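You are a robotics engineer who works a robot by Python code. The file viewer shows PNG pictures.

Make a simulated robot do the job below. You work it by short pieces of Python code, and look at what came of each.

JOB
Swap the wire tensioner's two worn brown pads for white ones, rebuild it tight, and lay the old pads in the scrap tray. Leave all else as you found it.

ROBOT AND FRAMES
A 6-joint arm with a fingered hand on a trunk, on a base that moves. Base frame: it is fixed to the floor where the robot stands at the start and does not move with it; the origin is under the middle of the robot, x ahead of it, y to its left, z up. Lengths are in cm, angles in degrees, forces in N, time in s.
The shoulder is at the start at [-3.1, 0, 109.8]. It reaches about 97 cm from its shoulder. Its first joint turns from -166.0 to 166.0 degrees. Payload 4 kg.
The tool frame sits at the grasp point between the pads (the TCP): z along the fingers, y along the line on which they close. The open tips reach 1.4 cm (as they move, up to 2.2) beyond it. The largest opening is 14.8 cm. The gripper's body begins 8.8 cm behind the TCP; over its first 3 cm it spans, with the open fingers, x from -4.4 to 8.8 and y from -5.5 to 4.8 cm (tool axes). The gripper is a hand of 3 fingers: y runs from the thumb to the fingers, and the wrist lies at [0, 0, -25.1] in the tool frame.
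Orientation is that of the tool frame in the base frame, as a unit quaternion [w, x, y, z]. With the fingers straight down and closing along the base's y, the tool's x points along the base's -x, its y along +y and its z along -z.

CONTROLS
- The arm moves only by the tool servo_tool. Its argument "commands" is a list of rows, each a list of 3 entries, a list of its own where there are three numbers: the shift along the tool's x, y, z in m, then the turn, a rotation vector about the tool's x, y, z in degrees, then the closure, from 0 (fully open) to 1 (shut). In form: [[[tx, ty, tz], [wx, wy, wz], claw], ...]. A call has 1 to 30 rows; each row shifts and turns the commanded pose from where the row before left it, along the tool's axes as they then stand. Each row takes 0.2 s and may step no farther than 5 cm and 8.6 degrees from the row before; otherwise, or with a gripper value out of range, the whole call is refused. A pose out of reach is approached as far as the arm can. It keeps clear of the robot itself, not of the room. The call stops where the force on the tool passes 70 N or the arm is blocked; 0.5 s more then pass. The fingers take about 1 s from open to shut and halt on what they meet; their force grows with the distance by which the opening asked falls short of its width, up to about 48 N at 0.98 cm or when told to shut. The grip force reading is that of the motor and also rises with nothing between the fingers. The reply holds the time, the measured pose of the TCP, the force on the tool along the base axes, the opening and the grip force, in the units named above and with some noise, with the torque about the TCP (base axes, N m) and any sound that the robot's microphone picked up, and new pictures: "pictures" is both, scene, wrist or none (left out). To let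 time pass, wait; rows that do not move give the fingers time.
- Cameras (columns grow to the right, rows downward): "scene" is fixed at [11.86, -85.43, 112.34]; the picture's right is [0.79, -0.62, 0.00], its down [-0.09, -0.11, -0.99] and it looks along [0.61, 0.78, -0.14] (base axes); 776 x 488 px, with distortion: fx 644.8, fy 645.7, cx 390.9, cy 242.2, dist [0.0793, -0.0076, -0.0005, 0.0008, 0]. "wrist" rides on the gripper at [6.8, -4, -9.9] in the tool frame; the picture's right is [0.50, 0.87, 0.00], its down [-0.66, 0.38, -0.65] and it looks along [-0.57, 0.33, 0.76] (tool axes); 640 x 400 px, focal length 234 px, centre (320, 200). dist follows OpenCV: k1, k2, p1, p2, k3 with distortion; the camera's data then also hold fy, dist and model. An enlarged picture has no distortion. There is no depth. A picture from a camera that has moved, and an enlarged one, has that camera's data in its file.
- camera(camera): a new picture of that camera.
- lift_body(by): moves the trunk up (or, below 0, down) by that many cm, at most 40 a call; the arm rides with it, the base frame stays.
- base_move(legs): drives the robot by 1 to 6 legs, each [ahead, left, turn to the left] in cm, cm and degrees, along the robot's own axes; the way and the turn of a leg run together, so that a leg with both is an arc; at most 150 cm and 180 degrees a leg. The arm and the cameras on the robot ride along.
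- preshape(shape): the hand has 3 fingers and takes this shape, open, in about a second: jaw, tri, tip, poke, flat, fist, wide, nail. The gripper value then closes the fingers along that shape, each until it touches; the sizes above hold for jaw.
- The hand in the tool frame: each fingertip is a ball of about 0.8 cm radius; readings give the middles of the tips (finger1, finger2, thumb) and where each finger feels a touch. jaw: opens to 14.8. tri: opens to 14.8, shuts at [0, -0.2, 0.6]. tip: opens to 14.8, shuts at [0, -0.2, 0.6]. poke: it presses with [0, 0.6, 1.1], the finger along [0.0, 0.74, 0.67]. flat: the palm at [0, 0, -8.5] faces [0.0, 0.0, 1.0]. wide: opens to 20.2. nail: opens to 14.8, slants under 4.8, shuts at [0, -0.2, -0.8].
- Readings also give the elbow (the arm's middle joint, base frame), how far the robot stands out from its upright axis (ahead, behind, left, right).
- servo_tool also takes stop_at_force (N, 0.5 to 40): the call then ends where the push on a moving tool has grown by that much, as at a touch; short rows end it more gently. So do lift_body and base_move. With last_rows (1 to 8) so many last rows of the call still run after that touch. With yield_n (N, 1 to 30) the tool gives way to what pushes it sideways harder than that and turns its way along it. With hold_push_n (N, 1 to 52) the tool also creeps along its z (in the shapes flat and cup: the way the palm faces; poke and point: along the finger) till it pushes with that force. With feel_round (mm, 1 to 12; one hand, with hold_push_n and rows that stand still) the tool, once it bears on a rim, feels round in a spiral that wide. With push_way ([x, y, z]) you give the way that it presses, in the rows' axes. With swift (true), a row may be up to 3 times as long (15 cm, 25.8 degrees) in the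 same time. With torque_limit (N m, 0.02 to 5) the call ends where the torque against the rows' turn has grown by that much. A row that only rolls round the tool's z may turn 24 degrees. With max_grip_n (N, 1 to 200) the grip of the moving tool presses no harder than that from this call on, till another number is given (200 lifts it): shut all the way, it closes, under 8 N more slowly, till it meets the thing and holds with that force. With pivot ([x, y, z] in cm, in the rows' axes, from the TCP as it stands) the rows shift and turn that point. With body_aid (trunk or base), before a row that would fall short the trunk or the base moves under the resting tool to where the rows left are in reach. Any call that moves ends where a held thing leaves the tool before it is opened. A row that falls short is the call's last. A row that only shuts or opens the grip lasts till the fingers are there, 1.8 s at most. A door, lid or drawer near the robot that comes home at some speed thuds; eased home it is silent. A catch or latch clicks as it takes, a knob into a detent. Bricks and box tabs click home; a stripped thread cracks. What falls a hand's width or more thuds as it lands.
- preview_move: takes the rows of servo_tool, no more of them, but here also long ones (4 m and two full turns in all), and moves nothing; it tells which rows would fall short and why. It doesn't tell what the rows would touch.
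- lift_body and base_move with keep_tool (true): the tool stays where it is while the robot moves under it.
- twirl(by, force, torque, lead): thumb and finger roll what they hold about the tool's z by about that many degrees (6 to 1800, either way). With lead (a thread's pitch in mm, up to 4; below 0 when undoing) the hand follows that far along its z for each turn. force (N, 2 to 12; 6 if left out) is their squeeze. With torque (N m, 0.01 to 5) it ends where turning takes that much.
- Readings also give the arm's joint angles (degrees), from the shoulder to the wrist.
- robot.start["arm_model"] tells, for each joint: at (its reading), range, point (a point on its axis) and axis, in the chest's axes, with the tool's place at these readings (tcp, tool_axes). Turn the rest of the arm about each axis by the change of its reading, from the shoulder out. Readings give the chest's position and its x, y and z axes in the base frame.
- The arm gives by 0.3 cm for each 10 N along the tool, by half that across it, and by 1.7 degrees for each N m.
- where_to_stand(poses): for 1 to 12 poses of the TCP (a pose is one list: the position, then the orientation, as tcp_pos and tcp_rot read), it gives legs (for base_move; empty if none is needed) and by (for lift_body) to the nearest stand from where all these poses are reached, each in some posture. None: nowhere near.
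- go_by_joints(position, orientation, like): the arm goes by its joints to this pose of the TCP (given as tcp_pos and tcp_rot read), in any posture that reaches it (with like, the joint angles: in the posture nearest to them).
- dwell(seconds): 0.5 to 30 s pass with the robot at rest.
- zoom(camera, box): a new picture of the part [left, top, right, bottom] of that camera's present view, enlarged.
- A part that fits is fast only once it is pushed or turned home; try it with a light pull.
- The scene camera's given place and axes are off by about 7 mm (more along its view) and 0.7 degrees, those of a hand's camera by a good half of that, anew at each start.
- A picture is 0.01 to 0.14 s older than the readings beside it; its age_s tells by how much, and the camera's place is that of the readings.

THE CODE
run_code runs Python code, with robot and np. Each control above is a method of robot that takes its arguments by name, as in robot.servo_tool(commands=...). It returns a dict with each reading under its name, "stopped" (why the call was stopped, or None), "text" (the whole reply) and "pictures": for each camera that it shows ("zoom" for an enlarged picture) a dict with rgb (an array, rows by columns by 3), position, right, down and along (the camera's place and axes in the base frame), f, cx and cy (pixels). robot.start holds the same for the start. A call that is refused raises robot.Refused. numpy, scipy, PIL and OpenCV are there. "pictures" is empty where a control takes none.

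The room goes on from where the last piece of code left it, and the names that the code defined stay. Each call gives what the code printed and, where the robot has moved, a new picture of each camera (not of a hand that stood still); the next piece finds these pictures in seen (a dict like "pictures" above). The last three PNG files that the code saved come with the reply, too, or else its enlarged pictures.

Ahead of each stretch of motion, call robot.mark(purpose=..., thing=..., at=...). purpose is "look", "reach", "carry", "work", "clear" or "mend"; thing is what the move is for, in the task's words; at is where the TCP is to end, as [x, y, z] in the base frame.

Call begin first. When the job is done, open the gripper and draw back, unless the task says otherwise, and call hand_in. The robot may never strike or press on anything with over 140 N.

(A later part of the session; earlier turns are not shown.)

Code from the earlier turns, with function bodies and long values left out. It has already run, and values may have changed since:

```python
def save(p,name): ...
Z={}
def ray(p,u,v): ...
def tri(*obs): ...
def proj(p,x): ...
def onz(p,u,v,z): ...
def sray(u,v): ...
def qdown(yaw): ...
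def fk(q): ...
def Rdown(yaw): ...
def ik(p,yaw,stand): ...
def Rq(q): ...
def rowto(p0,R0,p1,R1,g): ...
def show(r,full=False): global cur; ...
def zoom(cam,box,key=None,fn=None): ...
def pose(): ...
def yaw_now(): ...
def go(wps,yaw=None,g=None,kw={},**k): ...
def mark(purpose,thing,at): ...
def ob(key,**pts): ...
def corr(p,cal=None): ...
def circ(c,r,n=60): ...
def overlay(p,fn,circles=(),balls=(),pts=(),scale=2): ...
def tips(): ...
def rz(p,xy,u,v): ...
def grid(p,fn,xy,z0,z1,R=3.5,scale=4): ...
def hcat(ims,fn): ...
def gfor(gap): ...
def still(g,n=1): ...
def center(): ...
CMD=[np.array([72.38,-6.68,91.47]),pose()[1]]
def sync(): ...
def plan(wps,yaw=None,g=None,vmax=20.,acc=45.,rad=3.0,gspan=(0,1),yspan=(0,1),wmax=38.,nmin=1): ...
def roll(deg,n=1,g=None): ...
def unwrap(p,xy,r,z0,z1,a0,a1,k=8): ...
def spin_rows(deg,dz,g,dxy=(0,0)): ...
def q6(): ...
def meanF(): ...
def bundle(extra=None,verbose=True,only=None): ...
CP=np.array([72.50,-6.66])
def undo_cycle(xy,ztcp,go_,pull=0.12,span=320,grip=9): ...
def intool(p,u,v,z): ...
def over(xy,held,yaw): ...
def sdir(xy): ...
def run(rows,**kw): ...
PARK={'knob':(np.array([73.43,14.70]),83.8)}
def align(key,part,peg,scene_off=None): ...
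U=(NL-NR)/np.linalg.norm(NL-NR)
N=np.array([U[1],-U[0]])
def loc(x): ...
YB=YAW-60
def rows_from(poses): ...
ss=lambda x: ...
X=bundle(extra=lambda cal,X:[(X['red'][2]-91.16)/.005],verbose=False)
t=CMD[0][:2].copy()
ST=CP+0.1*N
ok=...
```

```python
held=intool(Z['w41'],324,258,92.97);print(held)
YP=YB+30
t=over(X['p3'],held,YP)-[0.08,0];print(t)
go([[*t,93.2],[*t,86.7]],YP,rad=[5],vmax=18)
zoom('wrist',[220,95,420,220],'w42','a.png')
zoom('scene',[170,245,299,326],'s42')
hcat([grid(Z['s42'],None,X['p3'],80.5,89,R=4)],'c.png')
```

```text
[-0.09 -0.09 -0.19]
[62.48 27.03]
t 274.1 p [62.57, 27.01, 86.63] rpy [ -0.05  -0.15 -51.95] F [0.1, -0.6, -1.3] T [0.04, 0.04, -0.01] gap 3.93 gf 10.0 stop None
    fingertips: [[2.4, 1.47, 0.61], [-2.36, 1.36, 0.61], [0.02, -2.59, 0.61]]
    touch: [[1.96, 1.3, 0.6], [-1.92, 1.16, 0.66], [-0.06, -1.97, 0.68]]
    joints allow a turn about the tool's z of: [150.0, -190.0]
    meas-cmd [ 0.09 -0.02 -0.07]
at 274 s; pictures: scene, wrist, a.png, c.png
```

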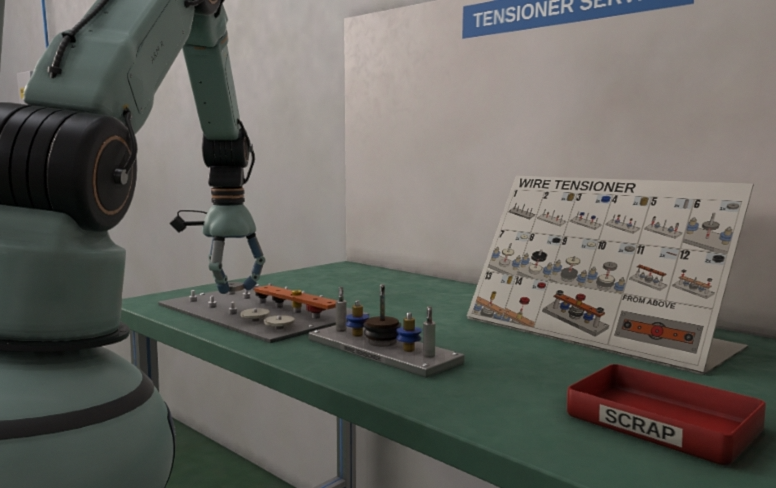

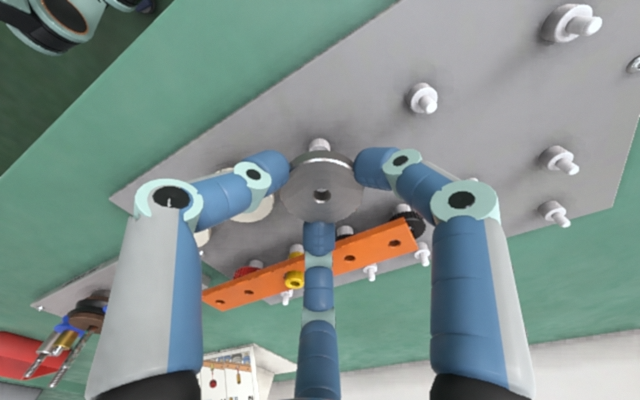

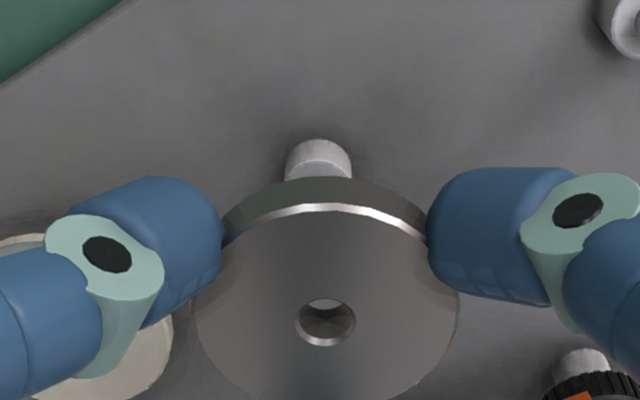

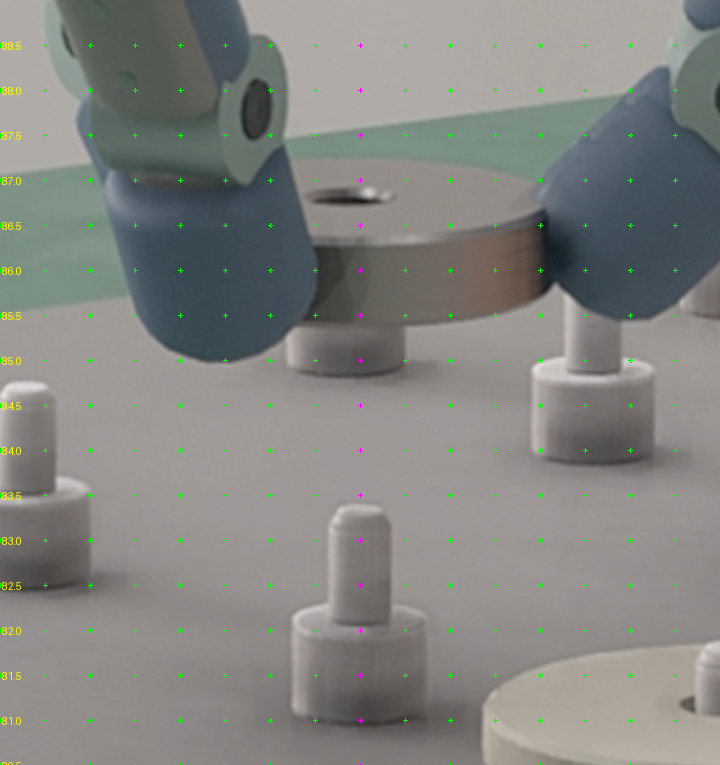

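```python
def align_edge(key,part,edge,r,scene_off):
    """edge: pixel and height of the near edge of a round foot of radius r"""
    c=corr(Z[key]);e=onz(c,*edge);f=e[:2]-c['position'][:2];f/=np.linalg.norm(f)
    b=np.r_[e[:2]+r*f,e[2]]
    return align(key,part,(*proj(c,b),b[2]),scene_off)
d=align_edge('w42',(325,323,86.82),(319,139,81.15),0.75,-0.12)
t=CMD[0][:2]-d
r=go([[*t,85.3],[*t,82.7]],None,kw=dict(stop_at_force=3),vmax=4,rad=.6)
zoom('scene',[170,260,299,341],'s43')
hcat([grid(Z['s43'],None,X['p3'],80.5,87,R=4)],'b.png')
```

```text
part [62.46 27.16] peg [62.56 26.94] offset [-0.1   0.22] scene-right -0.18
fused [-0.05  0.2 ]
t 276.4 p [62.57, 26.99, 83.07] rpy [ -0.    -0.26 -51.95] F [0.0, -0.7, 0.3] T [-0.01, 0.04, -0.01] gap 3.93 gf 10.1 stop stopped in row 6: the force on the tool changed by as much as was asked; the commanded pose now lies on the row's line, as far along as the tool got
    fingertips: [[2.4, 1.47, 0.61], [-2.36, 1.36, 0.61], [0.02, -2.59, 0.61]]
    touch: [[2.0, 1.41, 0.68], [-1.97, 1.23, 0.59], [-0.03, -1.93, 0.54]]
    joints allow a turn about the tool's z of: [150.0, -190.0]
    stopped in row 6: the force on the tool changed by as much as was asked; the commanded pose now lies on the row's line, as far along as the tool got
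    meas-cmd [ 0.04  0.15 -0.  ]
at 276 s; pictures: scene, wrist, b.png
```

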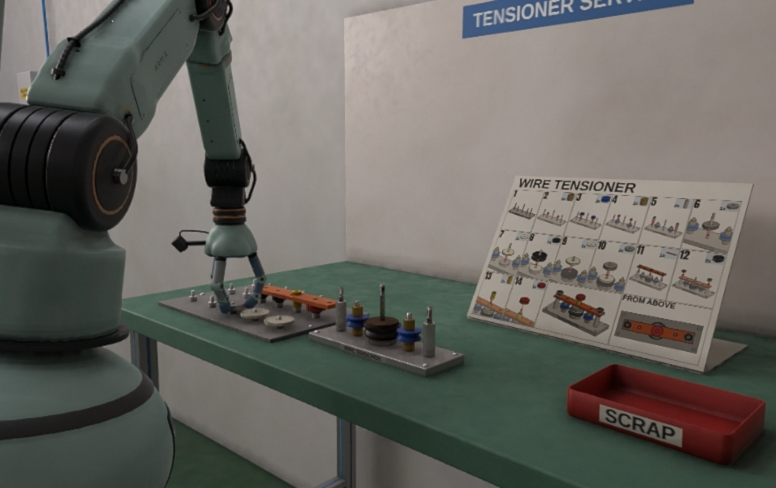

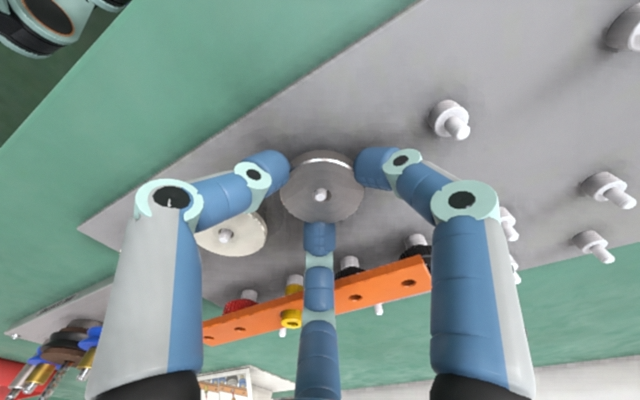

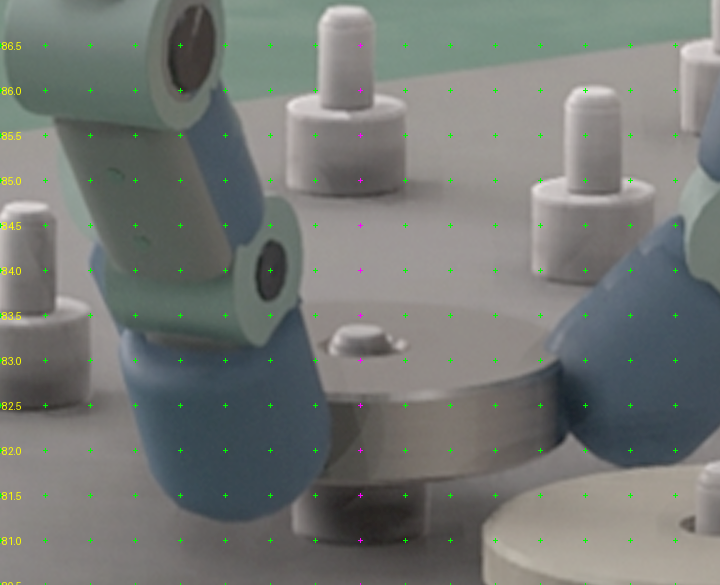

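```python
PARK['disc']=(np.array([62.55,26.92]),83.05)
t=CMD[0][:2].copy()
mark('clear','upper steel disc',[*t,88])
run(still(gfor(5.5)))
ST=CP+0.03*N
mark('reach','upper brown pad',[*ST,85.6])
go([[*t,93.6],[*ST,94],[*ST,86.7]],YB,gfor(5.4),rad=[5,3],gspan=(.3,.7),yspan=(.1,.8))
zoom('wrist',[220,115,420,240],'w44','a.png')
zoom('scene',[320,270,449,351],'s44')
hcat([grid(Z['s44'],None,X['red'],82,89,R=6)],'c.png')
```

```text
t 277.4 p [62.57, 26.99, 83.09] rpy [ -0.    -0.26 -51.95] F [0.1, -0.3, -0.3] T [0.03, 0.06, 0.01] gap 5.6 gf 0.0 stop None
    mean force: [-0.22, -0.07, 0.19]
    fingertips: [[3.08, 1.82, 0.59], [-3.09, 1.77, 0.61], [0.05, -3.67, 0.62]]
    joints allow a turn about the tool's z of: [150.0, -190.0]
    meas-cmd [0.04 0.15 0.02]
t 280.9 p [72.51, -6.88, 86.54] rpy [  0.09   0.08 -81.81] F [0.2, 0.7, 0.2] T [0.03, -0.02, 0.01] gap 5.54 gf 0.0 stop None
    fingertips: [[2.96, 1.82, 0.64], [-3.12, 1.76, 0.58], [-0.01, -3.49, 0.56]]
    joints allow a turn about the tool's z of: [170.0, -170.0]
    meas-cmd [-0.02 -0.22 -0.16]
at 281 s; pictures: scene, wrist, a.png, c.png
```

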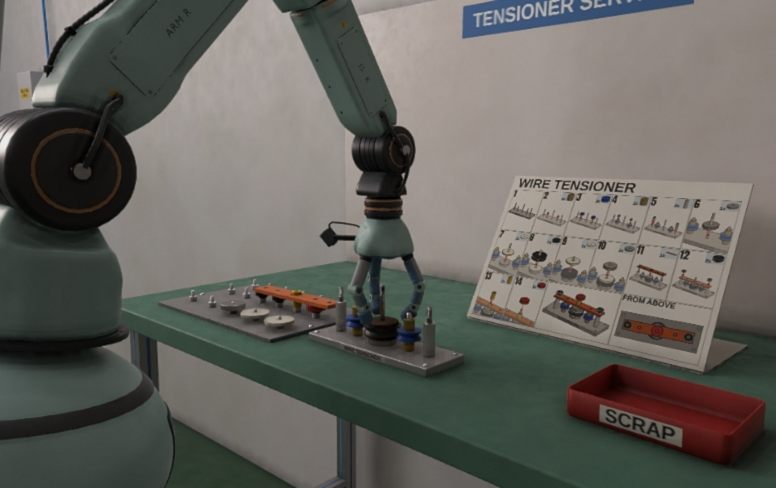

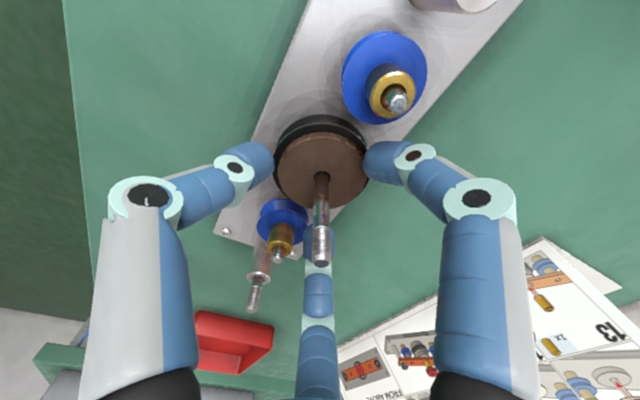

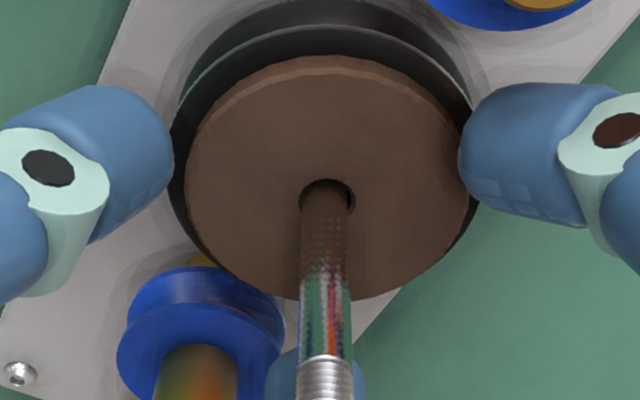

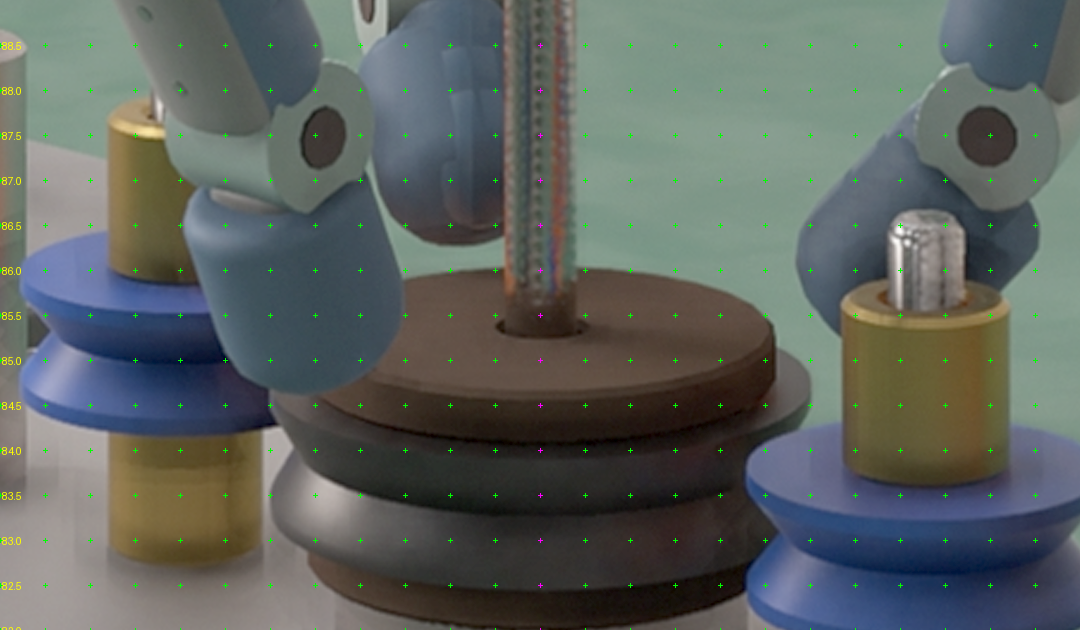

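```python
pp=onz(corr(Z['w44']),327,204,85.33);dd=pp[:2]-Z['w44']['tcp'][:2];print(pp,dd)
t=CMD[0][:2]+dd
r=go([[*t,86.3],[*t,85.3]],None,kw=dict(stop_at_force=2.5),vmax=1.5,acc=6,rad=.2)
zoom('wrist',[220,115,420,240],'w45','a.png')
zoom('scene',[320,270,449,351],'s45')
hcat([grid(Z['s45'],None,X['red'],82,89,R=6)],'c.png')
```

```text
[72.53 -6.66 85.33] [0.02 0.22]
t 282.5 p [72.51, -6.48, 85.35] rpy [  0.09   0.08 -81.81] F [0.0, 0.4, 1.3] T [-0.02, 0.0, 0.02] gap 5.55 gf 0.2 stop None
    fingertips: [[2.96, 1.82, 0.64], [-3.12, 1.76, 0.58], [-0.01, -3.49, 0.56]]
    touch: [-, [-2.54, 1.59, 0.94], -]
    joints allow a turn about the tool's z of: [170.0, -170.0]
    meas-cmd [-0.04 -0.05  0.05]
at 283 s; pictures: scene, wrist, a.png, c.png
```

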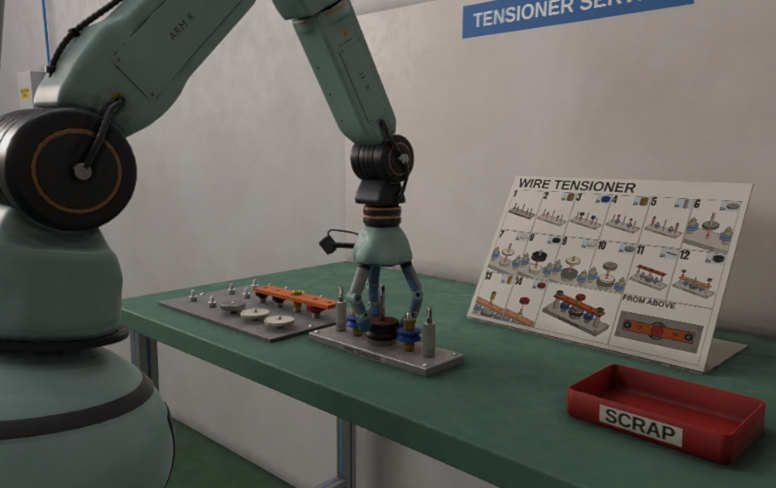

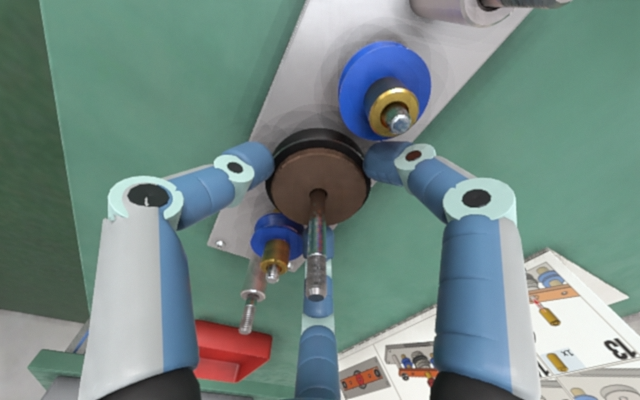

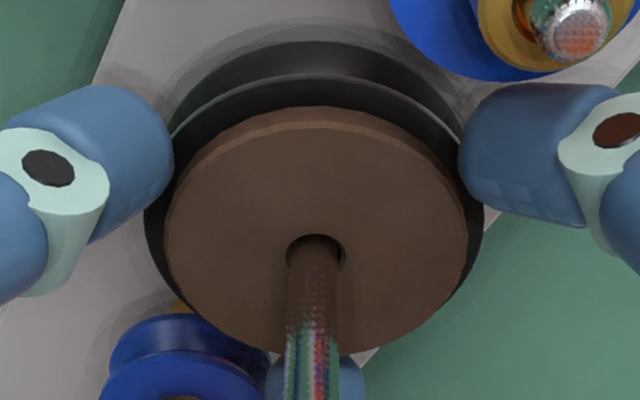

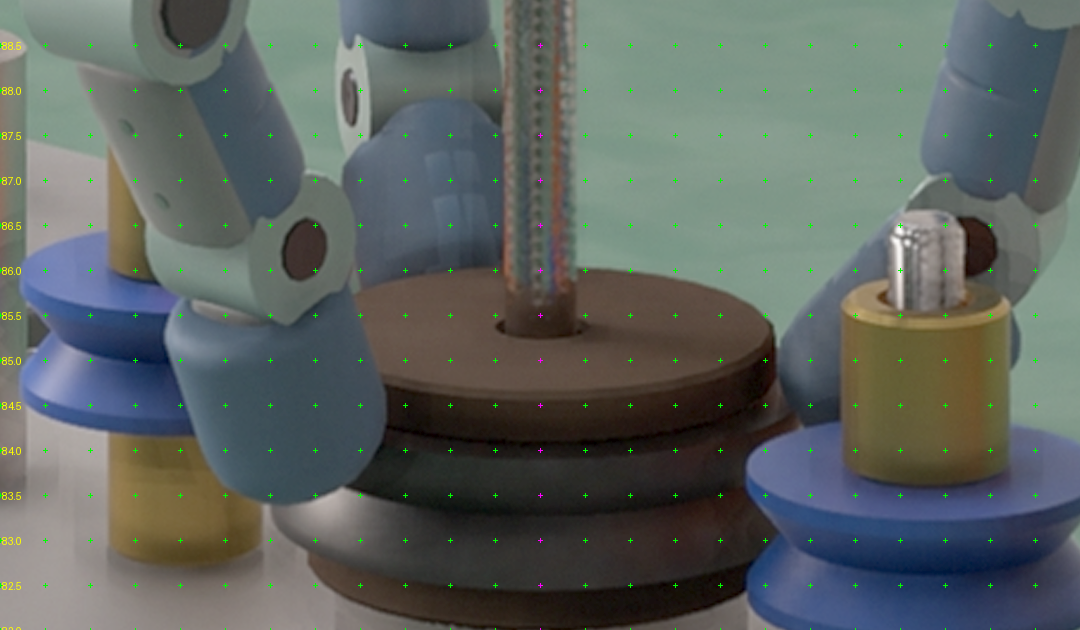

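```python
t=CMD[0][:2]+[0,-0.12]
run(plan([[*t,85.46]],None,nmin=1)+still(1.0),max_grip_n=8)
print(center())
zoom('wrist',[220,115,420,240],'w46','a.png')
zoom('scene',[320,270,449,351],'s46')
hcat([grid(Z['s46'],None,X['red'],82,89,R=6)],'c.png')
```

```text
t 283.4 p [72.44, -6.51, 85.49] rpy [  0.09   0.08 -81.81] F [1.0, 0.8, 2.9] T [0.03, 0.01, 0.01] gap 4.96 gf 4.9 stop None
    fingertips: [[2.72, 1.48, 0.57], [-2.93, 1.66, 0.51], [0.0, -3.24, 0.6]]
    touch: [[2.28, 1.38, 0.97], [-2.46, 1.52, 1.06], [-0.07, -2.6, 1.02]]
    joints allow a turn about the tool's z of: [170.0, -170.0]
    meas-cmd [-0.11  0.04  0.03]
(array([72.46, -6.66, 84.93]), 3.236900661338643)
at 283 s; pictures: scene, wrist, a.png, c.png
```

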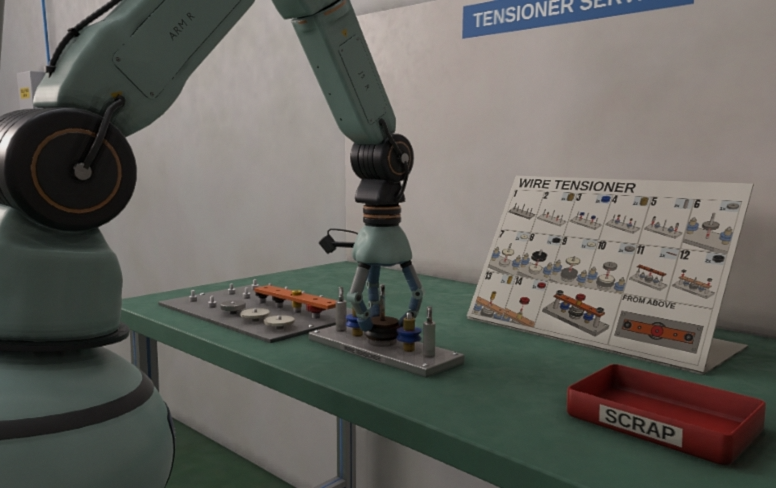

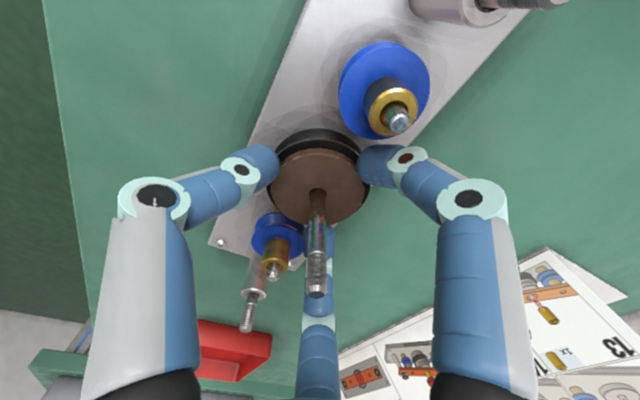

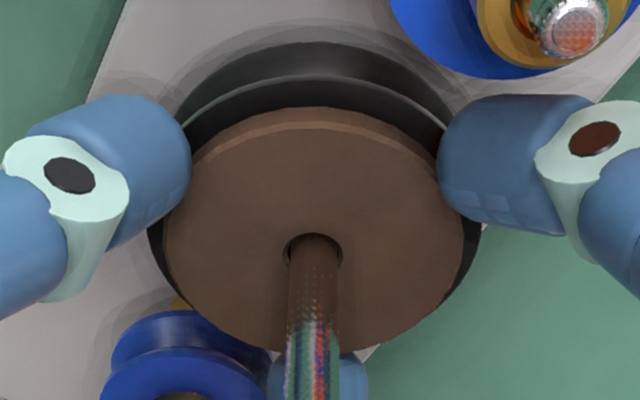

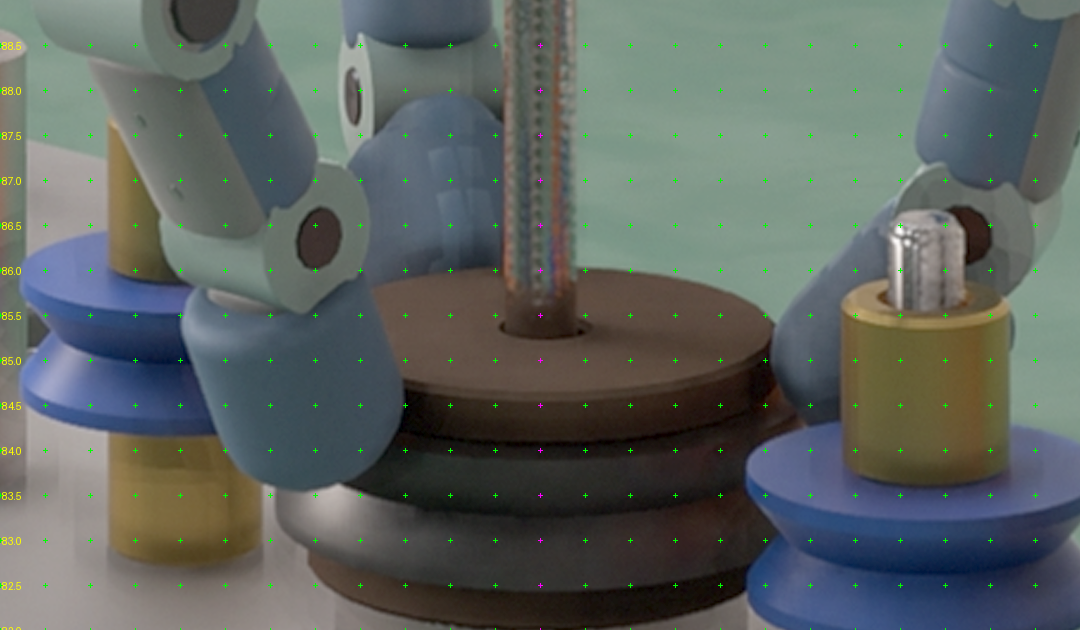

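```python
run(plan([[*t,85.54]],None,nmin=1)+still(1.0,3),max_grip_n=12)
print(center())
```

```text
t 284.6 p [72.6, -6.53, 85.57] rpy [  0.16  -0.01 -81.81] F [-0.2, 0.3, 2.8] T [-0.02, -0.01, 0.01] gap 4.68 gf 12.0 stop None
    mean force: [-0.17, 0.39, 3.43]
    fingertips: [[2.59, 1.38, 0.52], [-2.84, 1.56, 0.43], [-0.02, -2.94, 0.54]]
    touch: [[2.25, 1.36, 0.9], [-2.42, 1.51, 0.88], [0.02, -2.57, 0.61]]
    joints allow a turn about the tool's z of: [170.0, -170.0]
    meas-cmd [0.05 0.02 0.03]
(array([72.72, -6.68, 85.07]), 3.0429745270413027)
at 285 s; pictures: scene, wrist
```

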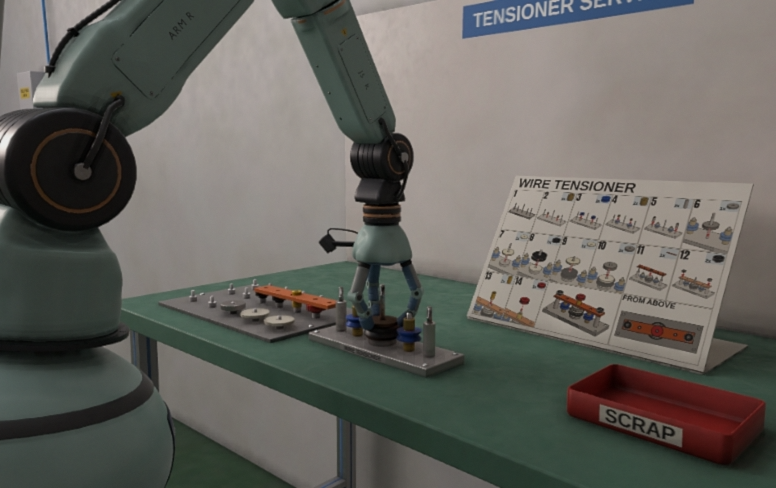

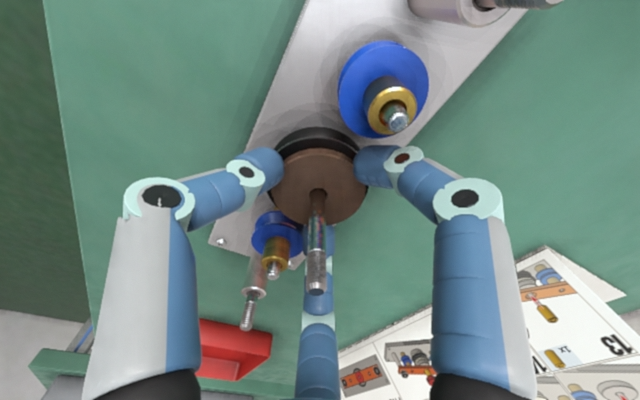

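```python
xy=CMD[0][:2]+[0.02,0.0]
mark('carry','upper brown pad',[81,-45,82])
r=go([[*xy,90.3]],None,vmax=5,acc=12)
zoom('wrist',[220,115,420,240],'w47','a.png')
zoom('scene',[320,255,449,336],'s47')
hcat([grid(Z['s47'],None,X['red'],84,93,R=6)],'c.png')
```

```text
t 286.3 p [72.54, -6.61, 90.28] rpy [  0.     0.   -81.81] F [-1.1, 2.9, -0.8] T [0.0, -0.03, 0.0] gap 4.62 gf 12.0 stop None
    fingertips: [[2.59, 1.38, 0.52], [-2.7, 1.61, 0.46], [-0.02, -2.94, 0.54]]
    touch: [[2.11, 1.16, 0.54], [-2.3, 1.33, 0.44], [-0.04, -2.35, 0.56]]
    joints allow a turn about the tool's z of: [170.0, -170.0]
    meas-cmd [-0.03 -0.06 -0.02]
at 286 s; pictures: scene, wrist, a.png, c.png
```

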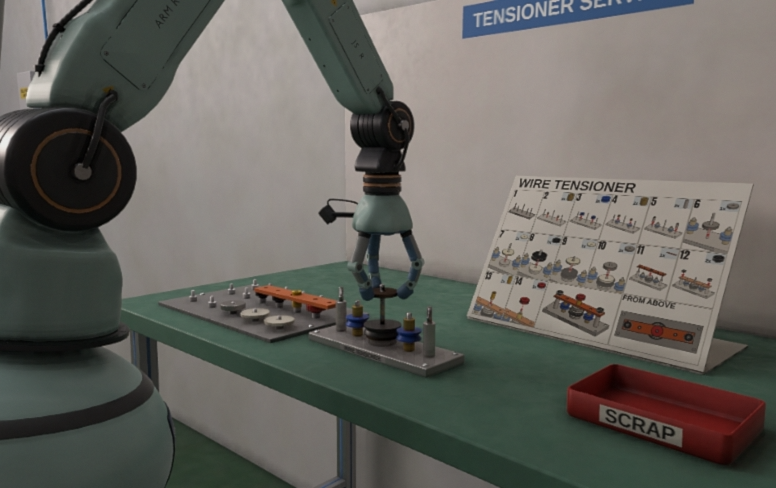

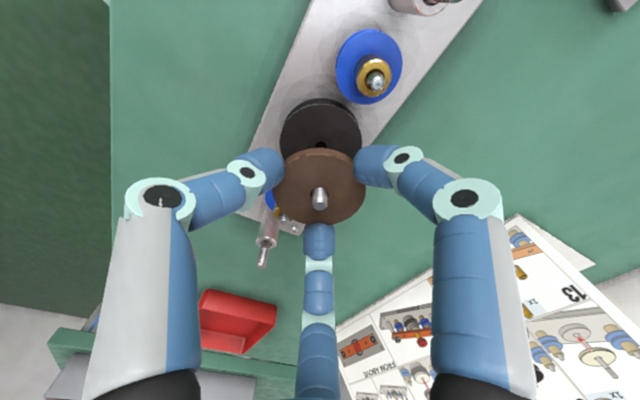

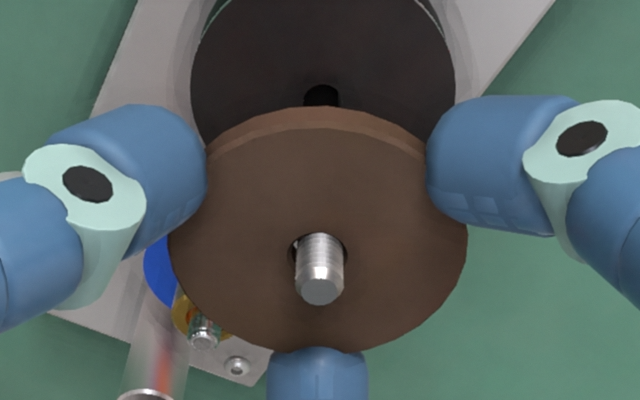

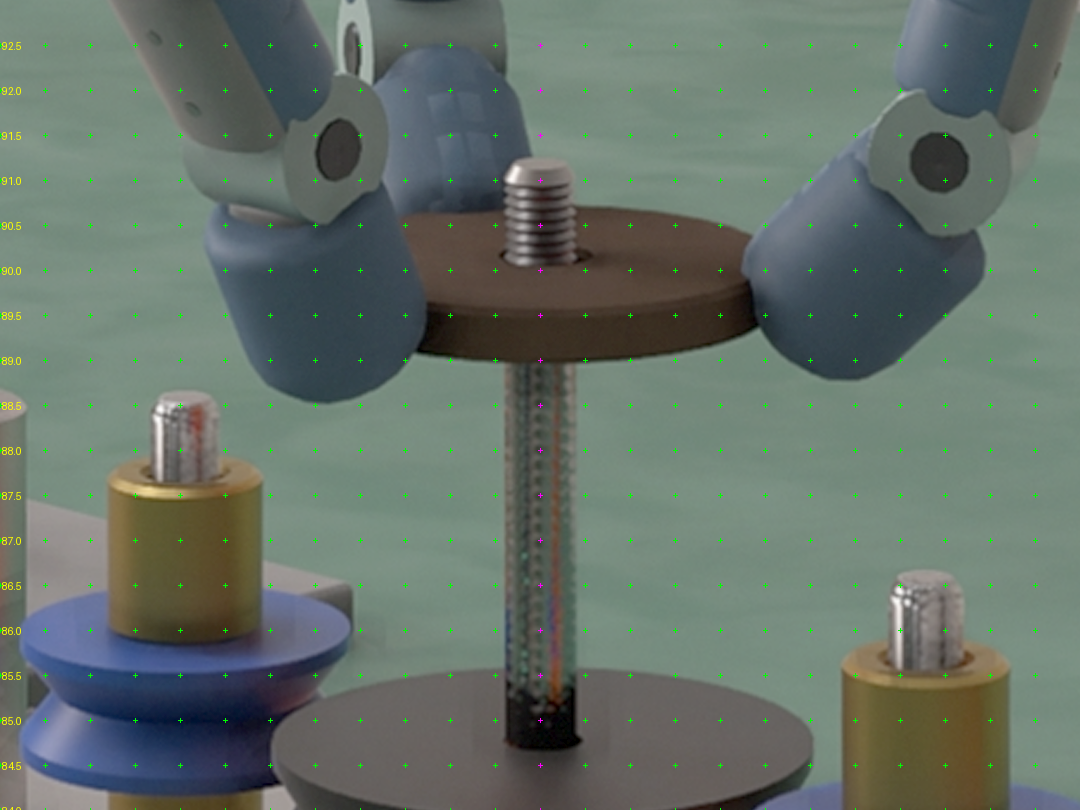

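```python
sd=corr(Z['s0d']);wb=corr(Z['w1b'])
for n,a,b in (('FR',(610,308),(64,50)),('FL',(62,154),(514,194)),('BL',(216,72),(484,391))):
    x,e=tri((sd,*a),(wb,*b));print(n,x,e,loc(x))
zoom('wrist',[180,270,320,370],'w47b')
def rect(p,n0,n1,u0,u1,z):
    return [[*(CP+N*a+U*b),z] for a in (n0,n1) for b in np.linspace(u0,u1,9)]+[[*(CP+N*a+U*b),z] for a in np.linspace(n0,n1,7) for b in (u0,u1)]
for uv in [(62,154),(216,72),(724,195),(610,308)]: print(loc(onz(sd,*uv,83.5)))
```

```text
FR [ 77.93 -57.31  83.72] [0.15, 0.15] [ -1.91 -50.9 ]
FL [ 75.08 -39.7   83.67] [0.43, 0.43] [ -2.2  -33.06]
BL [ 87.42 -38.04  83.68] [0.13, 0.13] [ 10.26 -33.2 ]
[ -1.04 -32.87]
[ 11.05 -32.95]
[ 11.02 -50.79]
[ -1.07 -50.78]
at 286 s; pictures: 265_zoom.png
```

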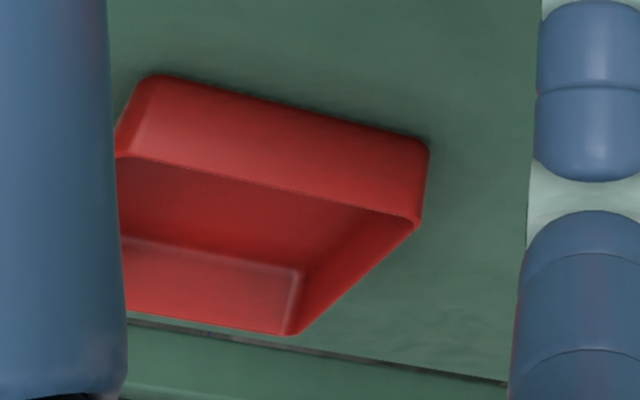

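```python
T1=CP+4.3*N-45.6*U;print(T1)
mark('carry','upper brown pad',[*T1,81.9])
xy=CMD[0][:2]+[-0.03,0.08]
rows=plan([[*xy,94.0],[*T1,91.5],[*T1,86.2]],YP,rad=[1.8,4],yspan=(.1,.9))
pv=robot.preview_move(commands=rows)['text'];print(pv)
if pv.startswith('every'):
    run(rows)
    zoom('wrist',[120,30,520,280],'w48','a.png')
    zoom('scene',[555,320,776,459],'s48','b.png')
```

```text
[ 83.31 -51.17]
every row is in reach
fingertips at the last pose, as now bent (base frame): [[82.5, -48.3, 85.7], [86.0, -52.4, 85.7], [80.7, -53.0, 85.7]]
t 290.0 p [82.85, -51.37, 86.07] rpy [  0.     0.   -51.95] F [-0.1, 0.0, 0.0] T [-0.02, 0.03, -0.01] gap 4.59 gf 11.9 stop None
    fingertips: [[2.59, 1.38, 0.52], [-2.7, 1.61, 0.46], [-0.02, -2.94, 0.54]]
    touch: [[2.11, 1.19, 0.48], [-2.28, 1.41, 0.46], [-0.02, -2.39, 0.48]]
    joints allow a turn about the tool's z of: [240.0, -90.0]
    meas-cmd [-0.46 -0.2  -0.13]
at 290 s; pictures: scene, wrist, a.png, b.png
```

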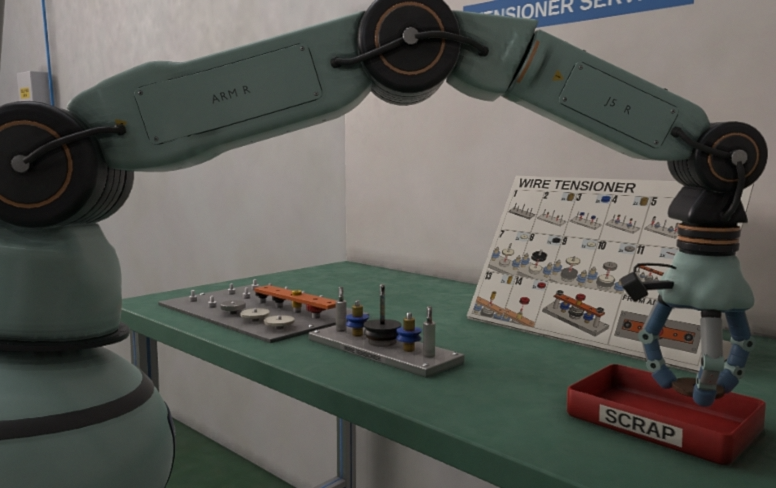

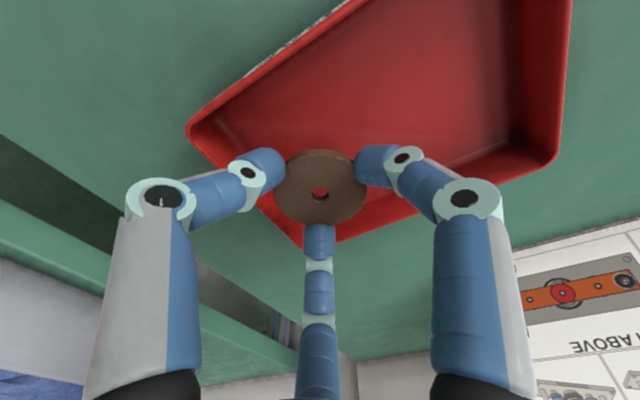

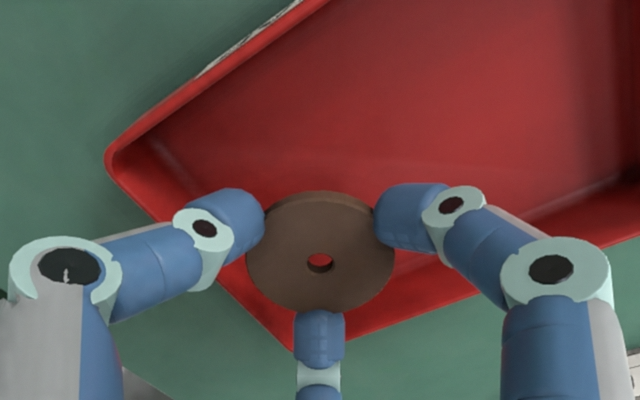

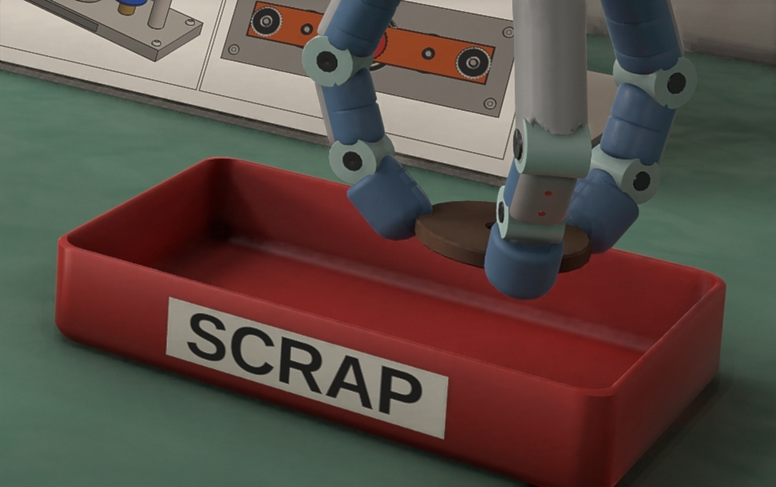

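```python
c=corr(Z['w48'])
for n,uv in (('front',(200,85)),('front',(320,5)),('far end',(150,207)),('far end',(270,325)),('back',(400,320)),('back',(630,233))):
    print(n,loc(onz(c,*uv,83.7)))
print('tcp',loc(cur['tcp_pos']))
```

```text
front [ -2.43 -46.11]
front [ -2.3  -42.02]
far end [ -0.19 -50.59]
far end [  7.48 -50.56]
back [ 10.33 -44.95]
back [ 10.15 -35.21]
tcp [  3.82 -45.73]
at 290 s; pictures: none, as the robot has not moved
```

```python
t=CMD[0][:2]+[-0.15,0.1]
r=go([[*t,81.4]],None,kw=dict(stop_at_force=2.5),vmax=4,acc=10)
zoom('wrist',[120,30,520,280],'w49','a.png')
if r['stopped'] and r['tcp_pos'][2]<82.5:
    mark('clear','upper brown pad',[*t,88])
    run(still(gfor(5.7)))
    ZT=r['tcp_pos'][2]
    ST=CP+0.2*N
    mark('reach','black wheel',[*ST,84.4])
    go([[*t,92.0],[*ST,95],[*ST,86.6]],YB,gfor(6.9),rad=[5,2.2],gspan=(.3,.7),yspan=(.2,.8))
    zoom('wrist',[200,100,440,250],'w50','b.png')
    zoom('scene',[320,270,449,351],'s50')
    hcat([grid(Z['s50'],None,X['red'],81,89,R=6)],'c.png')
```

```text
t 292.7 p [82.87, -51.19, 81.87] rpy [  0.15  -0.05 -51.95] F [0.8, 0.2, 0.7] T [0.04, 0.01, -0.01] gap 4.56 gf 12.1 stop stopped in row 9: the force on the tool changed by as much as was asked; the commanded pose now lies on the row's line, as far along as the tool got
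    fingertips: [[2.59, 1.61, 0.61], [-2.7, 1.61, 0.46], [0.07, -2.8, 0.48]]
    touch: [[2.16, 1.22, 0.76], [-2.27, 1.56, 0.47], [-0.01, -2.27, 0.48]]
    joints allow a turn about the tool's z of: [240.0, -90.0]
    stopped in row 9: the force on the tool changed by as much as was asked; the commanded pose now lies on the row's line, as far along as the tool got
    meas-cmd [-0.3  -0.11  0.  ]
t 293.8 p [82.87, -51.2, 81.88] rpy [  0.15  -0.05 -51.95] F [-0.2, -0.1, 1.2] T [0.04, -0.02, -0.03] gap 6.2 gf 0.0 stop None
    mean force: [-0.19, -0.12, 1.16]
    fingertips: [[3.38, 1.91, 0.59], [-3.48, 1.97, 0.5], [0.02, -3.58, 0.52]]
    touch: [[3.47, 1.92, 1.55], [-3.71, 1.8, 1.45], -]
    joints allow a turn about the tool's z of: [240.0, -90.0]
    meas-cmd [-0.3  -0.12  0.01]
t 297.8 p [72.55, -6.57, 86.8] rpy [  0.17   0.15 -82.05] F [0.7, 0.3, 0.4] T [-0.01, -0.02, 0.01] gap 6.99 gf 0.2 stop None
    fingertips: [[3.71, 2.1, 0.56], [-3.65, 2.09, 0.64], [-0.02, -4.16, 0.48]]
    joints allow a turn about the tool's z of: [170.0, -170.0]
    meas-cmd [-0.15  0.06  0.2 ]
at 298 s; pictures: scene, wrist, a.png, b.png, c.png
```

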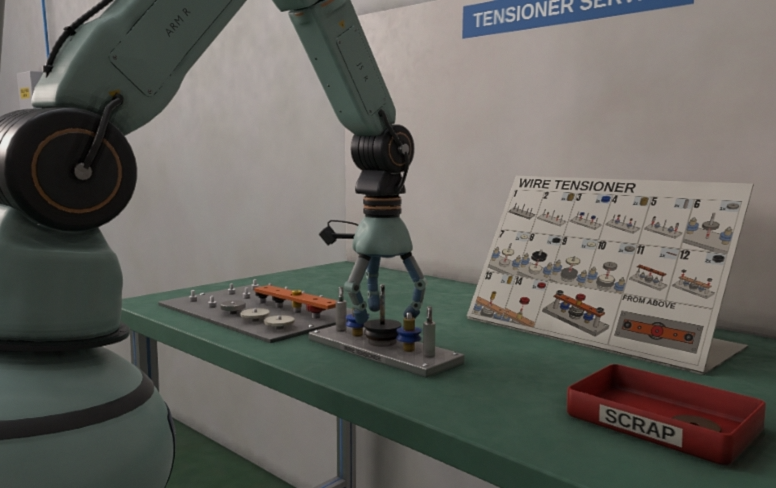

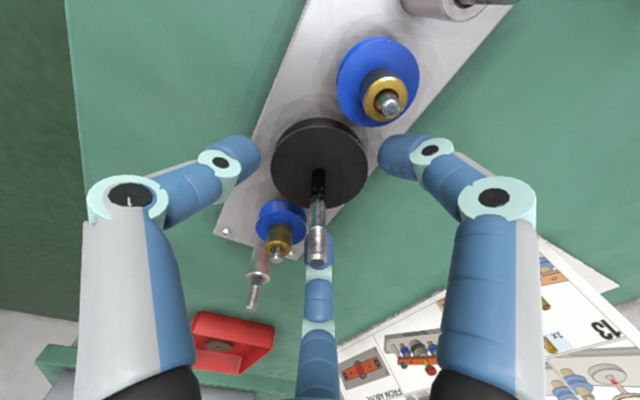

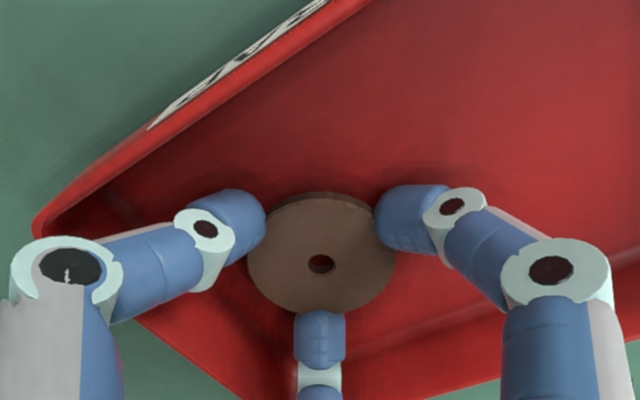

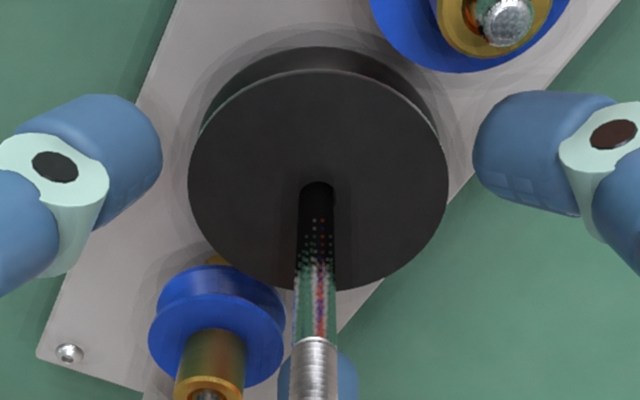

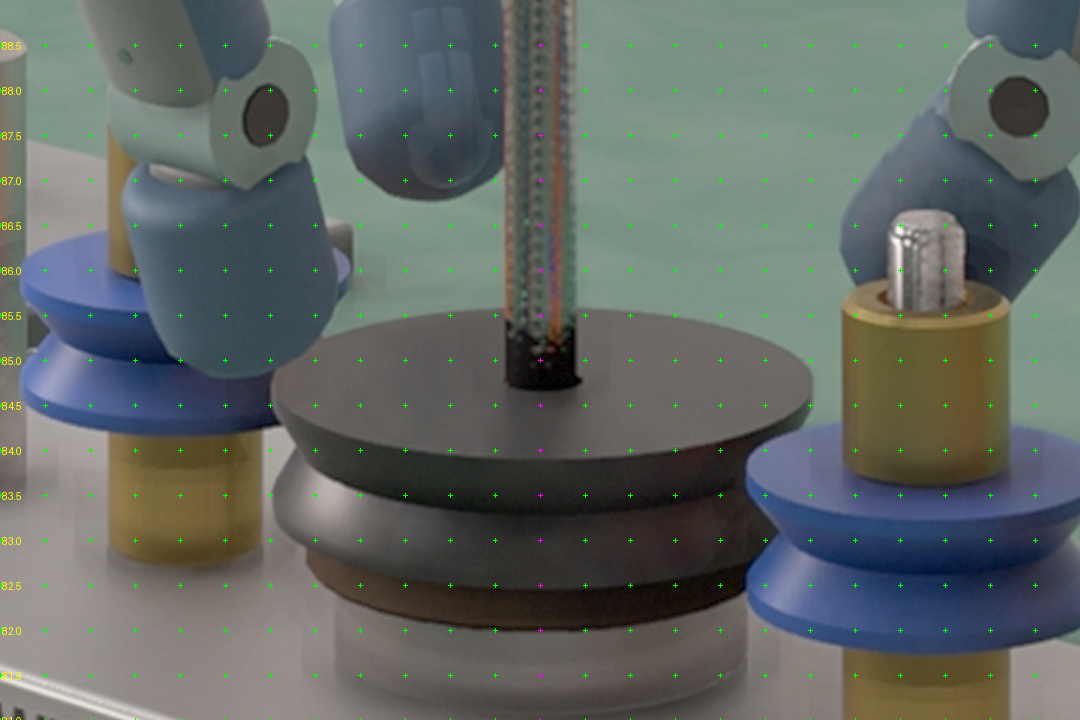

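```python
pp=onz(corr(Z['w50']),318,199,84.83);dd=pp[:2]-Z['w50']['tcp'][:2];print(pp,dd)
t=CMD[0][:2]+dd+0.18*N
r=go([[*t,86.0],[*t,84.15]],None,kw=dict(stop_at_force=3),vmax=3,acc=10,rad=.3)
zoom('wrist',[200,100,440,250],'w51','a.png')
if not r['stopped']:
    run(still(1.0),max_grip_n=10)
    print(center())
    zoom('wrist',[200,100,440,250],'w52','b.png')
zoom('scene',[320,270,449,351],'s52')
hcat([grid(Z['s52'],None,X['red'],81,89,R=6)],'c.png')
```

```text
[72.64 -6.64 84.83] [ 0.09 -0.07]
t 299.4 p [72.86, -6.62, 84.59] rpy [  0.17   0.15 -82.05] F [-0.4, 0.4, 0.4] T [0.01, 0.01, 0.01] gap 6.99 gf 0.0 stop None
    fingertips: [[3.71, 2.1, 0.56], [-3.65, 2.09, 0.64], [-0.02, -4.16, 0.48]]
    joints allow a turn about the tool's z of: [170.0, -170.0]
    meas-cmd [-0.1   0.06  0.44]
t 300.7 p [72.85, -6.62, 84.61] rpy [  0.17   0.15 -82.05] F [-0.7, 0.8, 0.0] T [-0.03, -0.02, 0.02] gap 5.55 gf 10.1 stop None
    mean force: [-0.06, 0.12, -0.12]
    fingertips: [[2.95, 1.78, 0.64], [-2.91, 1.53, 0.64], [-0.03, -3.61, 0.6]]
    touch: [[2.51, 1.54, 0.66], [-2.38, 1.57, 0.56], [0.02, -3.14, 0.62]]
    joints allow a turn about the tool's z of: [170.0, -170.0]
    meas-cmd [-0.11  0.06  0.46]
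(array([72.68, -6.54, 83.98]), 3.450675138241294)
at 301 s; pictures: scene, wrist, a.png, b.png, c.png
```

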